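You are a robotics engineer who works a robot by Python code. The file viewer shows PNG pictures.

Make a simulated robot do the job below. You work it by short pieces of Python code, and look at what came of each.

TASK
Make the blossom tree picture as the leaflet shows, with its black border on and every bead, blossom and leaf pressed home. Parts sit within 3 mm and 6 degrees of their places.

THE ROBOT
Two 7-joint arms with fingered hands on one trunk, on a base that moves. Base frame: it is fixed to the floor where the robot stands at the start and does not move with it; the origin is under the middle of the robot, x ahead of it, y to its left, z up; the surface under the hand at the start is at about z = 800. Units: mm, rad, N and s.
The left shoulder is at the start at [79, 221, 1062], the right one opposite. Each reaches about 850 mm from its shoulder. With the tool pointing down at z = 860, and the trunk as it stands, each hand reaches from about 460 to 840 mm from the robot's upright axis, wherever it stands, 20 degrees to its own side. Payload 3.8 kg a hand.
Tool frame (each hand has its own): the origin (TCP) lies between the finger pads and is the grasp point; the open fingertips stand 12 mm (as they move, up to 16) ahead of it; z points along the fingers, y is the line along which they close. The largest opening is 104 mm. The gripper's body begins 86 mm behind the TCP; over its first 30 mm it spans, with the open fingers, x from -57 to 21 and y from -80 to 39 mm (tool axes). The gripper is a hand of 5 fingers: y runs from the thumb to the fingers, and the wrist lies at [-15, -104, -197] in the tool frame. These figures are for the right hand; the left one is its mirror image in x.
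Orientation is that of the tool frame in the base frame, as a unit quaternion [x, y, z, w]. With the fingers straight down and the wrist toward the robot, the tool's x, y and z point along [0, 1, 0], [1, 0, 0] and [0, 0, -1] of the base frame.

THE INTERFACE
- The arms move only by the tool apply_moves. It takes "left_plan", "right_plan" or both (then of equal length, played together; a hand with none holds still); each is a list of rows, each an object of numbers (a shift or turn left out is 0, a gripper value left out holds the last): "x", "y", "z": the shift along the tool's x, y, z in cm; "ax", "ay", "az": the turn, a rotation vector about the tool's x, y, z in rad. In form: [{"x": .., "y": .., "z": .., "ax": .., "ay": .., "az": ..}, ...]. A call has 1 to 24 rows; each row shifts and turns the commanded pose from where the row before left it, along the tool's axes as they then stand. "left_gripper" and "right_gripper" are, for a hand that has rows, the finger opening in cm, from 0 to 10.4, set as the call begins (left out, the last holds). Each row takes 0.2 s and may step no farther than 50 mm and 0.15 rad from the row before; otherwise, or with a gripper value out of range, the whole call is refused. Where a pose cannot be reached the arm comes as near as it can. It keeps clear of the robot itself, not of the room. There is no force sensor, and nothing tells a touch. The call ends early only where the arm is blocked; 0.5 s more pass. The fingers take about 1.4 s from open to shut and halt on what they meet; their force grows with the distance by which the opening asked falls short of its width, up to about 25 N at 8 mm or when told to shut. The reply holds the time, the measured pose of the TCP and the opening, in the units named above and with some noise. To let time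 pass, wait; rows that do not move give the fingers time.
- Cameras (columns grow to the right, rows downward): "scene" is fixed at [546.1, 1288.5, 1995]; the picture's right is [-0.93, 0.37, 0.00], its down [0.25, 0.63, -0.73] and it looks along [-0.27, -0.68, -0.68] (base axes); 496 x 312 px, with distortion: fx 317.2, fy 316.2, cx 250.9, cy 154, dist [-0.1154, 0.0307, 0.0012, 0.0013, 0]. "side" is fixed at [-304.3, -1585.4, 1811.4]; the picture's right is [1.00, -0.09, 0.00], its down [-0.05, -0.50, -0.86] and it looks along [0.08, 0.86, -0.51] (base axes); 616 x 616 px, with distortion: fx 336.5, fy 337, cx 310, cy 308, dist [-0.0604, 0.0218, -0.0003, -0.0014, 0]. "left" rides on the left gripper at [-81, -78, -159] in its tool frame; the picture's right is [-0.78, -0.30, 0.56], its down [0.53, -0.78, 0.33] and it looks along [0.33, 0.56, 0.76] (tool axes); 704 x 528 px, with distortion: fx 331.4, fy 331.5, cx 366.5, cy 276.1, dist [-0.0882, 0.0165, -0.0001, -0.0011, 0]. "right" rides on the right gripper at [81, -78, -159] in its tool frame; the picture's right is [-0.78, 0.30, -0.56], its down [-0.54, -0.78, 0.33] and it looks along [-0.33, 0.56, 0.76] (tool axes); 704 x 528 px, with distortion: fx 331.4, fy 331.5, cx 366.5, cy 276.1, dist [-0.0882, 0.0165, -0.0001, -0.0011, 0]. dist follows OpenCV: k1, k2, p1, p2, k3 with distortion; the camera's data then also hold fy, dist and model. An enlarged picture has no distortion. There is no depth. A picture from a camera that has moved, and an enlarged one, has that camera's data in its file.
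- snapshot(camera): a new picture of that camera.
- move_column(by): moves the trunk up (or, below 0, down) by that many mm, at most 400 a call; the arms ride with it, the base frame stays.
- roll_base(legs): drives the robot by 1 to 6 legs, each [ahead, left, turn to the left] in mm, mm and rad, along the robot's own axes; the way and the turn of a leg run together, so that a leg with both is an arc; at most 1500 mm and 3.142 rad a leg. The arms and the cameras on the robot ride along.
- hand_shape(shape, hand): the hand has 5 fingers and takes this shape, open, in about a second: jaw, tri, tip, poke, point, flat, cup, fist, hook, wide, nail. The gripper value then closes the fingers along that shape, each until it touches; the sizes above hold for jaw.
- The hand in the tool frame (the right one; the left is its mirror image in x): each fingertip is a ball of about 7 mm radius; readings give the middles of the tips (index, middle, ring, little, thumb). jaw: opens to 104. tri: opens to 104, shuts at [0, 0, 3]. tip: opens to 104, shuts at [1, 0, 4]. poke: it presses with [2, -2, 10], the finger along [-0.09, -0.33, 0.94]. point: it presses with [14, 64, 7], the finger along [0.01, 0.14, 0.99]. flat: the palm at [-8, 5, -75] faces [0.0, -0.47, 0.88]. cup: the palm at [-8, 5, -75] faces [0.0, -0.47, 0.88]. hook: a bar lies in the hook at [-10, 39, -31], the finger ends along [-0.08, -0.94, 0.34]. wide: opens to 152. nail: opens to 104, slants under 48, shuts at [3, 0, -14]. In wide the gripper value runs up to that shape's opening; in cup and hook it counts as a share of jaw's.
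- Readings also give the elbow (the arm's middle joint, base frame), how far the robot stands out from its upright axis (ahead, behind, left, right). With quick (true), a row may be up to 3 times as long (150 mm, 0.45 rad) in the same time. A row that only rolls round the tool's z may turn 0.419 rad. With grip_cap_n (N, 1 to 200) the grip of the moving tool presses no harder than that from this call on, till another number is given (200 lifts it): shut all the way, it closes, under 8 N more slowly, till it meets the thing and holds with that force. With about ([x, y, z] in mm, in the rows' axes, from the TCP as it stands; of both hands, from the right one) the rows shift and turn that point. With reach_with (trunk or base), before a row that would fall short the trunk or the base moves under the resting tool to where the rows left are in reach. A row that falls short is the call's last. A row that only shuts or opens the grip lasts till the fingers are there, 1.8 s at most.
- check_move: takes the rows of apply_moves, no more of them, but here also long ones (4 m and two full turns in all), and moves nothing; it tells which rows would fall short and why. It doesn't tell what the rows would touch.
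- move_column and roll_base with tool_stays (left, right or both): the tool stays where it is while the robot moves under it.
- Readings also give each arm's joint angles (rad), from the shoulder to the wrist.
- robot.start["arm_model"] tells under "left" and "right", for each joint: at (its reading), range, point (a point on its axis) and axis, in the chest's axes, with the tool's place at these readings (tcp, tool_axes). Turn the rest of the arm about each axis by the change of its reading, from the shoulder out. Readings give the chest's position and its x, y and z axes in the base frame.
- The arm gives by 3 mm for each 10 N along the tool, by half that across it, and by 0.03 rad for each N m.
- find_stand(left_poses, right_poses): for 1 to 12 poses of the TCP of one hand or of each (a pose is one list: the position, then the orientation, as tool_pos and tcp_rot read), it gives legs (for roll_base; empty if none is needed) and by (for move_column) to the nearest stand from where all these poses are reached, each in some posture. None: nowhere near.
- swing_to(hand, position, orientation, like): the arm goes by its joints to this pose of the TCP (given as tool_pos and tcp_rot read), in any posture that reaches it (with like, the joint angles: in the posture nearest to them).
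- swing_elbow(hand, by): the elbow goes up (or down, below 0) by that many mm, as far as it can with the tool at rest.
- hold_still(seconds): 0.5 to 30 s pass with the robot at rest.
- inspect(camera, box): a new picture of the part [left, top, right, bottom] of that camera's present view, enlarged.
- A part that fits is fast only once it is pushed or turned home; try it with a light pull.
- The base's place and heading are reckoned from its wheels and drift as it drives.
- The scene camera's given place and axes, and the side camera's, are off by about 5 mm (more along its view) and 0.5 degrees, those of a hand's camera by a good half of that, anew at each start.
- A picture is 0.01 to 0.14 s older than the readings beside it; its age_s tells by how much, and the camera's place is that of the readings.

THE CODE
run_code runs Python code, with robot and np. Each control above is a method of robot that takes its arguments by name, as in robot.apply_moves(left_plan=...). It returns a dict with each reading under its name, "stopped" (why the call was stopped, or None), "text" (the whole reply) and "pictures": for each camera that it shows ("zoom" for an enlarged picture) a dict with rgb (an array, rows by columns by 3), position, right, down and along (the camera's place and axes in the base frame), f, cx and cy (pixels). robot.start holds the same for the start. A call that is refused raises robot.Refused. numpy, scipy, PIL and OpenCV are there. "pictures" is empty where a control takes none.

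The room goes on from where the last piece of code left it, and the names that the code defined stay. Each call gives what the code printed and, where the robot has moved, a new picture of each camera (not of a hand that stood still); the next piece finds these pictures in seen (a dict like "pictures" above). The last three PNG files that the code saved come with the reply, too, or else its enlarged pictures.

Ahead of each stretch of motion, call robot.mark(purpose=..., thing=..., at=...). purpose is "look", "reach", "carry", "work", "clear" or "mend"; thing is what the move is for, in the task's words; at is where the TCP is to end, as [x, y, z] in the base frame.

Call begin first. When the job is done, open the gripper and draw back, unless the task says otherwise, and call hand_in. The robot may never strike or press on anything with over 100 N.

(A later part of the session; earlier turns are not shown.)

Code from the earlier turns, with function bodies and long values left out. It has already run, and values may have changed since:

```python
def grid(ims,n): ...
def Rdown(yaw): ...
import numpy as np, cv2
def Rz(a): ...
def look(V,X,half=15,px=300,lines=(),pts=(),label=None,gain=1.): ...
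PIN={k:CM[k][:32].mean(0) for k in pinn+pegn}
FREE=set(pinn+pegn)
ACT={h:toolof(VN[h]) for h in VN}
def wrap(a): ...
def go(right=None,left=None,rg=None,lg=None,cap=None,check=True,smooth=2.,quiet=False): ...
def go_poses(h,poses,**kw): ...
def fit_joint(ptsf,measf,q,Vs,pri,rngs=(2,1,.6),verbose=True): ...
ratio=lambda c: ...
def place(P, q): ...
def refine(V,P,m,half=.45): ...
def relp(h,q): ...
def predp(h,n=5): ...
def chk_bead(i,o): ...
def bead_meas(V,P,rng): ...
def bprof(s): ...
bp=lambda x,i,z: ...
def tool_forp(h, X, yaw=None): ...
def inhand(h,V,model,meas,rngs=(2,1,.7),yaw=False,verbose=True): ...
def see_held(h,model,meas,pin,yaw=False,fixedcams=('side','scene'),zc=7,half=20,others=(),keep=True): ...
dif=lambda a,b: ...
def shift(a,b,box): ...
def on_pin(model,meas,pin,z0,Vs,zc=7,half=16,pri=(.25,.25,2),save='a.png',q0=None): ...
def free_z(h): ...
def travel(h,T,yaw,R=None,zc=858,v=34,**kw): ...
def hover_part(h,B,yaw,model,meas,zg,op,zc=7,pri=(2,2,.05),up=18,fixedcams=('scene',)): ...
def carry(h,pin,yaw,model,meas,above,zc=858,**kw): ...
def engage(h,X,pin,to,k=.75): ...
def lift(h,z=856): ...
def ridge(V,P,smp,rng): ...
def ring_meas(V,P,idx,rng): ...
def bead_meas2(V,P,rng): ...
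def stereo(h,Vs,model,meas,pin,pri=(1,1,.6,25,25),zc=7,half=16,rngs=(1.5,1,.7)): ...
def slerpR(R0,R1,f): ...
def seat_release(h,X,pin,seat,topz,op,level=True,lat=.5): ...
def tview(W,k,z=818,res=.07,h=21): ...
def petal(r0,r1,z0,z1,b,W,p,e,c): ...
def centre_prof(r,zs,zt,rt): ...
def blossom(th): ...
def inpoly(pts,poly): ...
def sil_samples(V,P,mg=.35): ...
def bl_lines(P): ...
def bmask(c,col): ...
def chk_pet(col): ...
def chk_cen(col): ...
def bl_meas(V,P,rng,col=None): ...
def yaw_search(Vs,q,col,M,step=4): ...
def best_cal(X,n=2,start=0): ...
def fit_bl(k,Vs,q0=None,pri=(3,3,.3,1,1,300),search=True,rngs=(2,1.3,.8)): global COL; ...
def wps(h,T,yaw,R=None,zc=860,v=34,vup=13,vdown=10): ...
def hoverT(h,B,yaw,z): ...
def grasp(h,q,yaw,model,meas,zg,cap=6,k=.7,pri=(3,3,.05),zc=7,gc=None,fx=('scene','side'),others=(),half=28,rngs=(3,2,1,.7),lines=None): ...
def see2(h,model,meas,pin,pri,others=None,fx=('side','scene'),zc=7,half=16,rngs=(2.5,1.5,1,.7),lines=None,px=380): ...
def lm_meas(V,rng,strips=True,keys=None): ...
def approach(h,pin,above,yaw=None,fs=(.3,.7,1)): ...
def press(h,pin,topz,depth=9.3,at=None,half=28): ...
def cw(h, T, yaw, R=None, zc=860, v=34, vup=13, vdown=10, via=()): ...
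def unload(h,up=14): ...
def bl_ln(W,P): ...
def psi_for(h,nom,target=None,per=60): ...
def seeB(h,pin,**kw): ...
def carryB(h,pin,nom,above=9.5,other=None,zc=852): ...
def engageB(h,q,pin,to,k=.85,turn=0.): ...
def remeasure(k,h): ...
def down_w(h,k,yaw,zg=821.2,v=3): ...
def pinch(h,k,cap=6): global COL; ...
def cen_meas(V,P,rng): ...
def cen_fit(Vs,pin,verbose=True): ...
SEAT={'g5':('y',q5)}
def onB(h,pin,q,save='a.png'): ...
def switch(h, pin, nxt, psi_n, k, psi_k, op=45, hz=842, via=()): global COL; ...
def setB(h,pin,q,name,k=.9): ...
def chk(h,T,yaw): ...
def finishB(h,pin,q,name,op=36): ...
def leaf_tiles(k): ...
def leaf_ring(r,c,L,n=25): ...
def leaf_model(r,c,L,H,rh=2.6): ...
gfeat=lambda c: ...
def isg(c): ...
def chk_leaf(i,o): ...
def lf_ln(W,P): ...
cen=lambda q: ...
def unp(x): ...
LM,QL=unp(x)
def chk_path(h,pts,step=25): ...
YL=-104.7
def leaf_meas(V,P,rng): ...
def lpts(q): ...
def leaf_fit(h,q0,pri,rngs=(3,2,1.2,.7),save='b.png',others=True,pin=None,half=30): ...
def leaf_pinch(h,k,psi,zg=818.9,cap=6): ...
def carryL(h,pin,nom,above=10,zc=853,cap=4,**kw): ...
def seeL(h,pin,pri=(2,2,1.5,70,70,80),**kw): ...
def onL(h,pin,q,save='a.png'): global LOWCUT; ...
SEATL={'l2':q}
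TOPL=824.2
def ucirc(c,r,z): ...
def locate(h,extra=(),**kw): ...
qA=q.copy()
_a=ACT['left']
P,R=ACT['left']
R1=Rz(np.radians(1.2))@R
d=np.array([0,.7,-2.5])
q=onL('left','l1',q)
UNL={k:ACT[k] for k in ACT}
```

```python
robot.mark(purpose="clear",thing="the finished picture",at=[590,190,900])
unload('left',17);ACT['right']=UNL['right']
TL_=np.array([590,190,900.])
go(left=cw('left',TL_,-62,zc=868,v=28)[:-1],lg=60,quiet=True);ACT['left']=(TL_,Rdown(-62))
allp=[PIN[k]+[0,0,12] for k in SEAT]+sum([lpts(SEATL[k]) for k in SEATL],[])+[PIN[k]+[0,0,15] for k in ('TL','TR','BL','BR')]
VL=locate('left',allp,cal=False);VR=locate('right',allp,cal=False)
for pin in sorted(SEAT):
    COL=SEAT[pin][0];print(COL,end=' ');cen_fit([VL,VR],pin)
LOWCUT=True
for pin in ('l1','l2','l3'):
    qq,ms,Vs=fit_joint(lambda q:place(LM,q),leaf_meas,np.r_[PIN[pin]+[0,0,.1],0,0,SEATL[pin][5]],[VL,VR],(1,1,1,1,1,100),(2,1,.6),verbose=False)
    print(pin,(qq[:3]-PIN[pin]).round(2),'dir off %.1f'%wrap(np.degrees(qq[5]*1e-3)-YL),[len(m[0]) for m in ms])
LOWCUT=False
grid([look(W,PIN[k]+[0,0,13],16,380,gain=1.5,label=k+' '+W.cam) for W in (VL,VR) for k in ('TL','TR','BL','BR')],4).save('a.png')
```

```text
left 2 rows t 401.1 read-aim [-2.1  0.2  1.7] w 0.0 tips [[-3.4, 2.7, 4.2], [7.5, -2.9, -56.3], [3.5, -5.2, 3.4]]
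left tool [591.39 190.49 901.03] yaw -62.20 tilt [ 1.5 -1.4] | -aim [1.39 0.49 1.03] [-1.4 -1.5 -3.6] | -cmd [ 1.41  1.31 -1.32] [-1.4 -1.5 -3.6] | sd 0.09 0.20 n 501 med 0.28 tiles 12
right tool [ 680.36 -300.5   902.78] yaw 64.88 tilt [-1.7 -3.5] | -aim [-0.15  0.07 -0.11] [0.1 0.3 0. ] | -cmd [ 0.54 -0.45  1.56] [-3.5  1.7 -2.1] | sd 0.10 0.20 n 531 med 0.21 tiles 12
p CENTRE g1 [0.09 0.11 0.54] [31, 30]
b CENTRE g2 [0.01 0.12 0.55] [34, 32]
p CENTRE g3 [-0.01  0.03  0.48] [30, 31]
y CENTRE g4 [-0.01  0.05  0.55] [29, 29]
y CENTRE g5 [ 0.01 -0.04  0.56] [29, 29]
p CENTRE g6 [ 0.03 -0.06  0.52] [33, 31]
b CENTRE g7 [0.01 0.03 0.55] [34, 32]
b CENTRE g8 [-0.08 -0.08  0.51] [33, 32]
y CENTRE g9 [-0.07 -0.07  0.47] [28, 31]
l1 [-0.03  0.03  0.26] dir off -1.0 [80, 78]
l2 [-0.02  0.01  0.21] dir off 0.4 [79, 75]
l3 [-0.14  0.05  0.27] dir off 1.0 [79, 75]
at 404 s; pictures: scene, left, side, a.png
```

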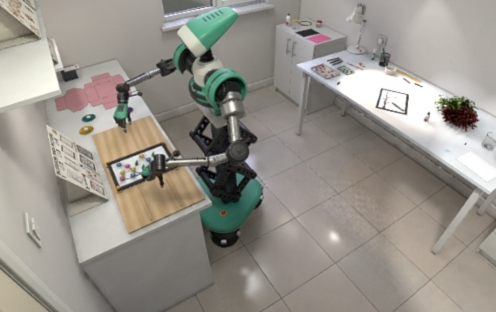

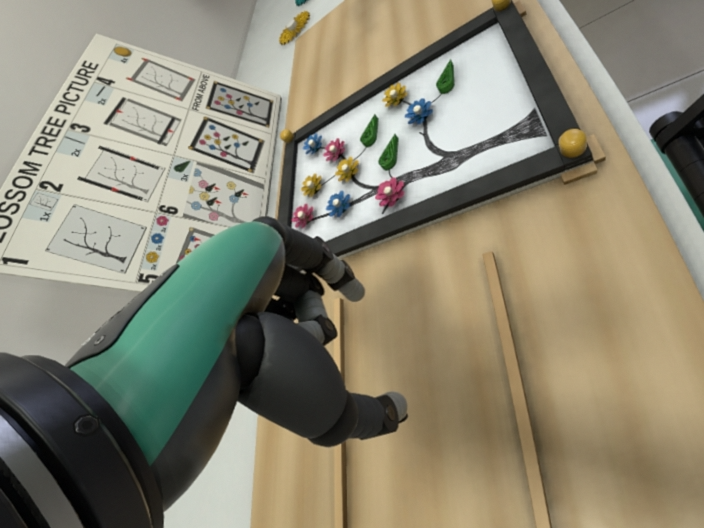

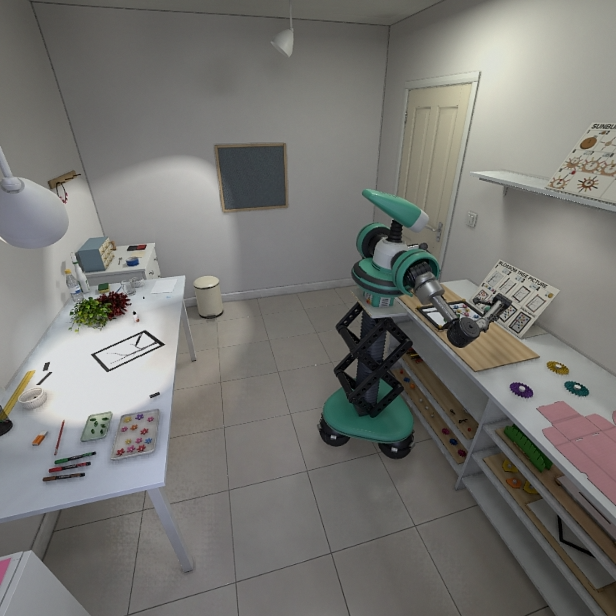

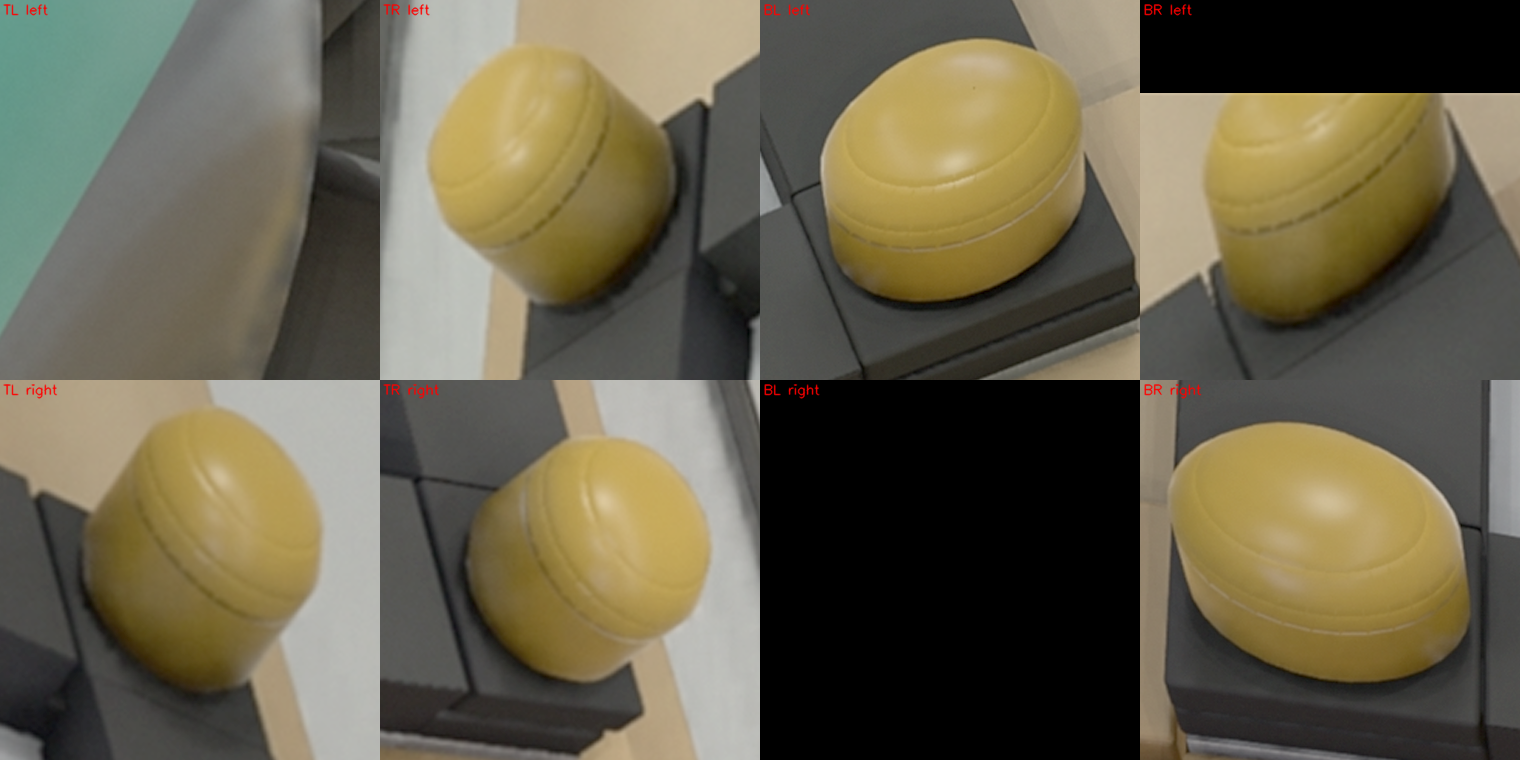

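```python
from PIL import Image
for cam in ["left","right","scene"]:
    r = robot.snapshot(camera=cam)
    p = r["pictures"][cam]
    Image.fromarray(np.asarray(p["rgb"]).astype(np.uint8)).save(f"final_{cam}.png")
print(r["text"][:1500])
```

```text
taken
at 404 s; pictures: final_left.png, final_right.png, final_scene.png
```

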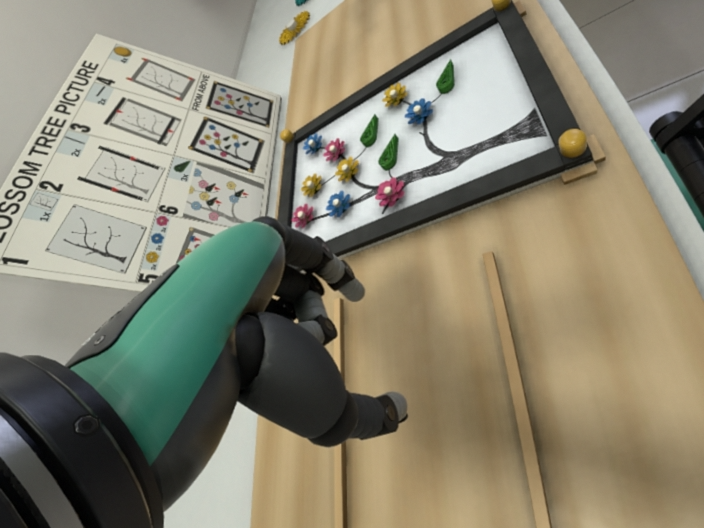

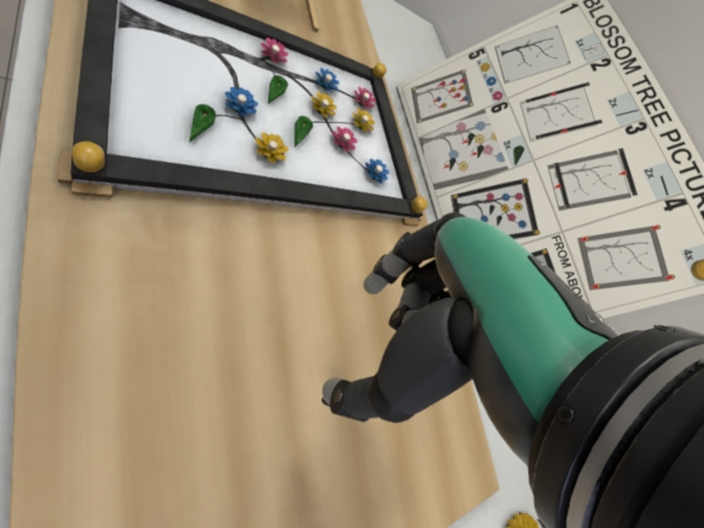

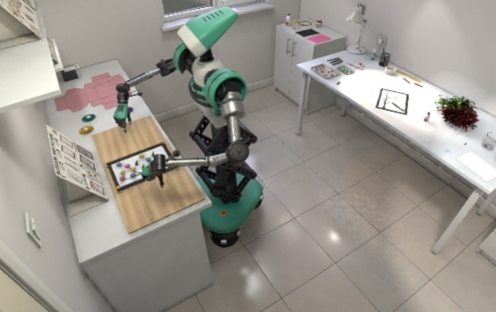

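Request:
hand_in()

```text
Handed in.
```

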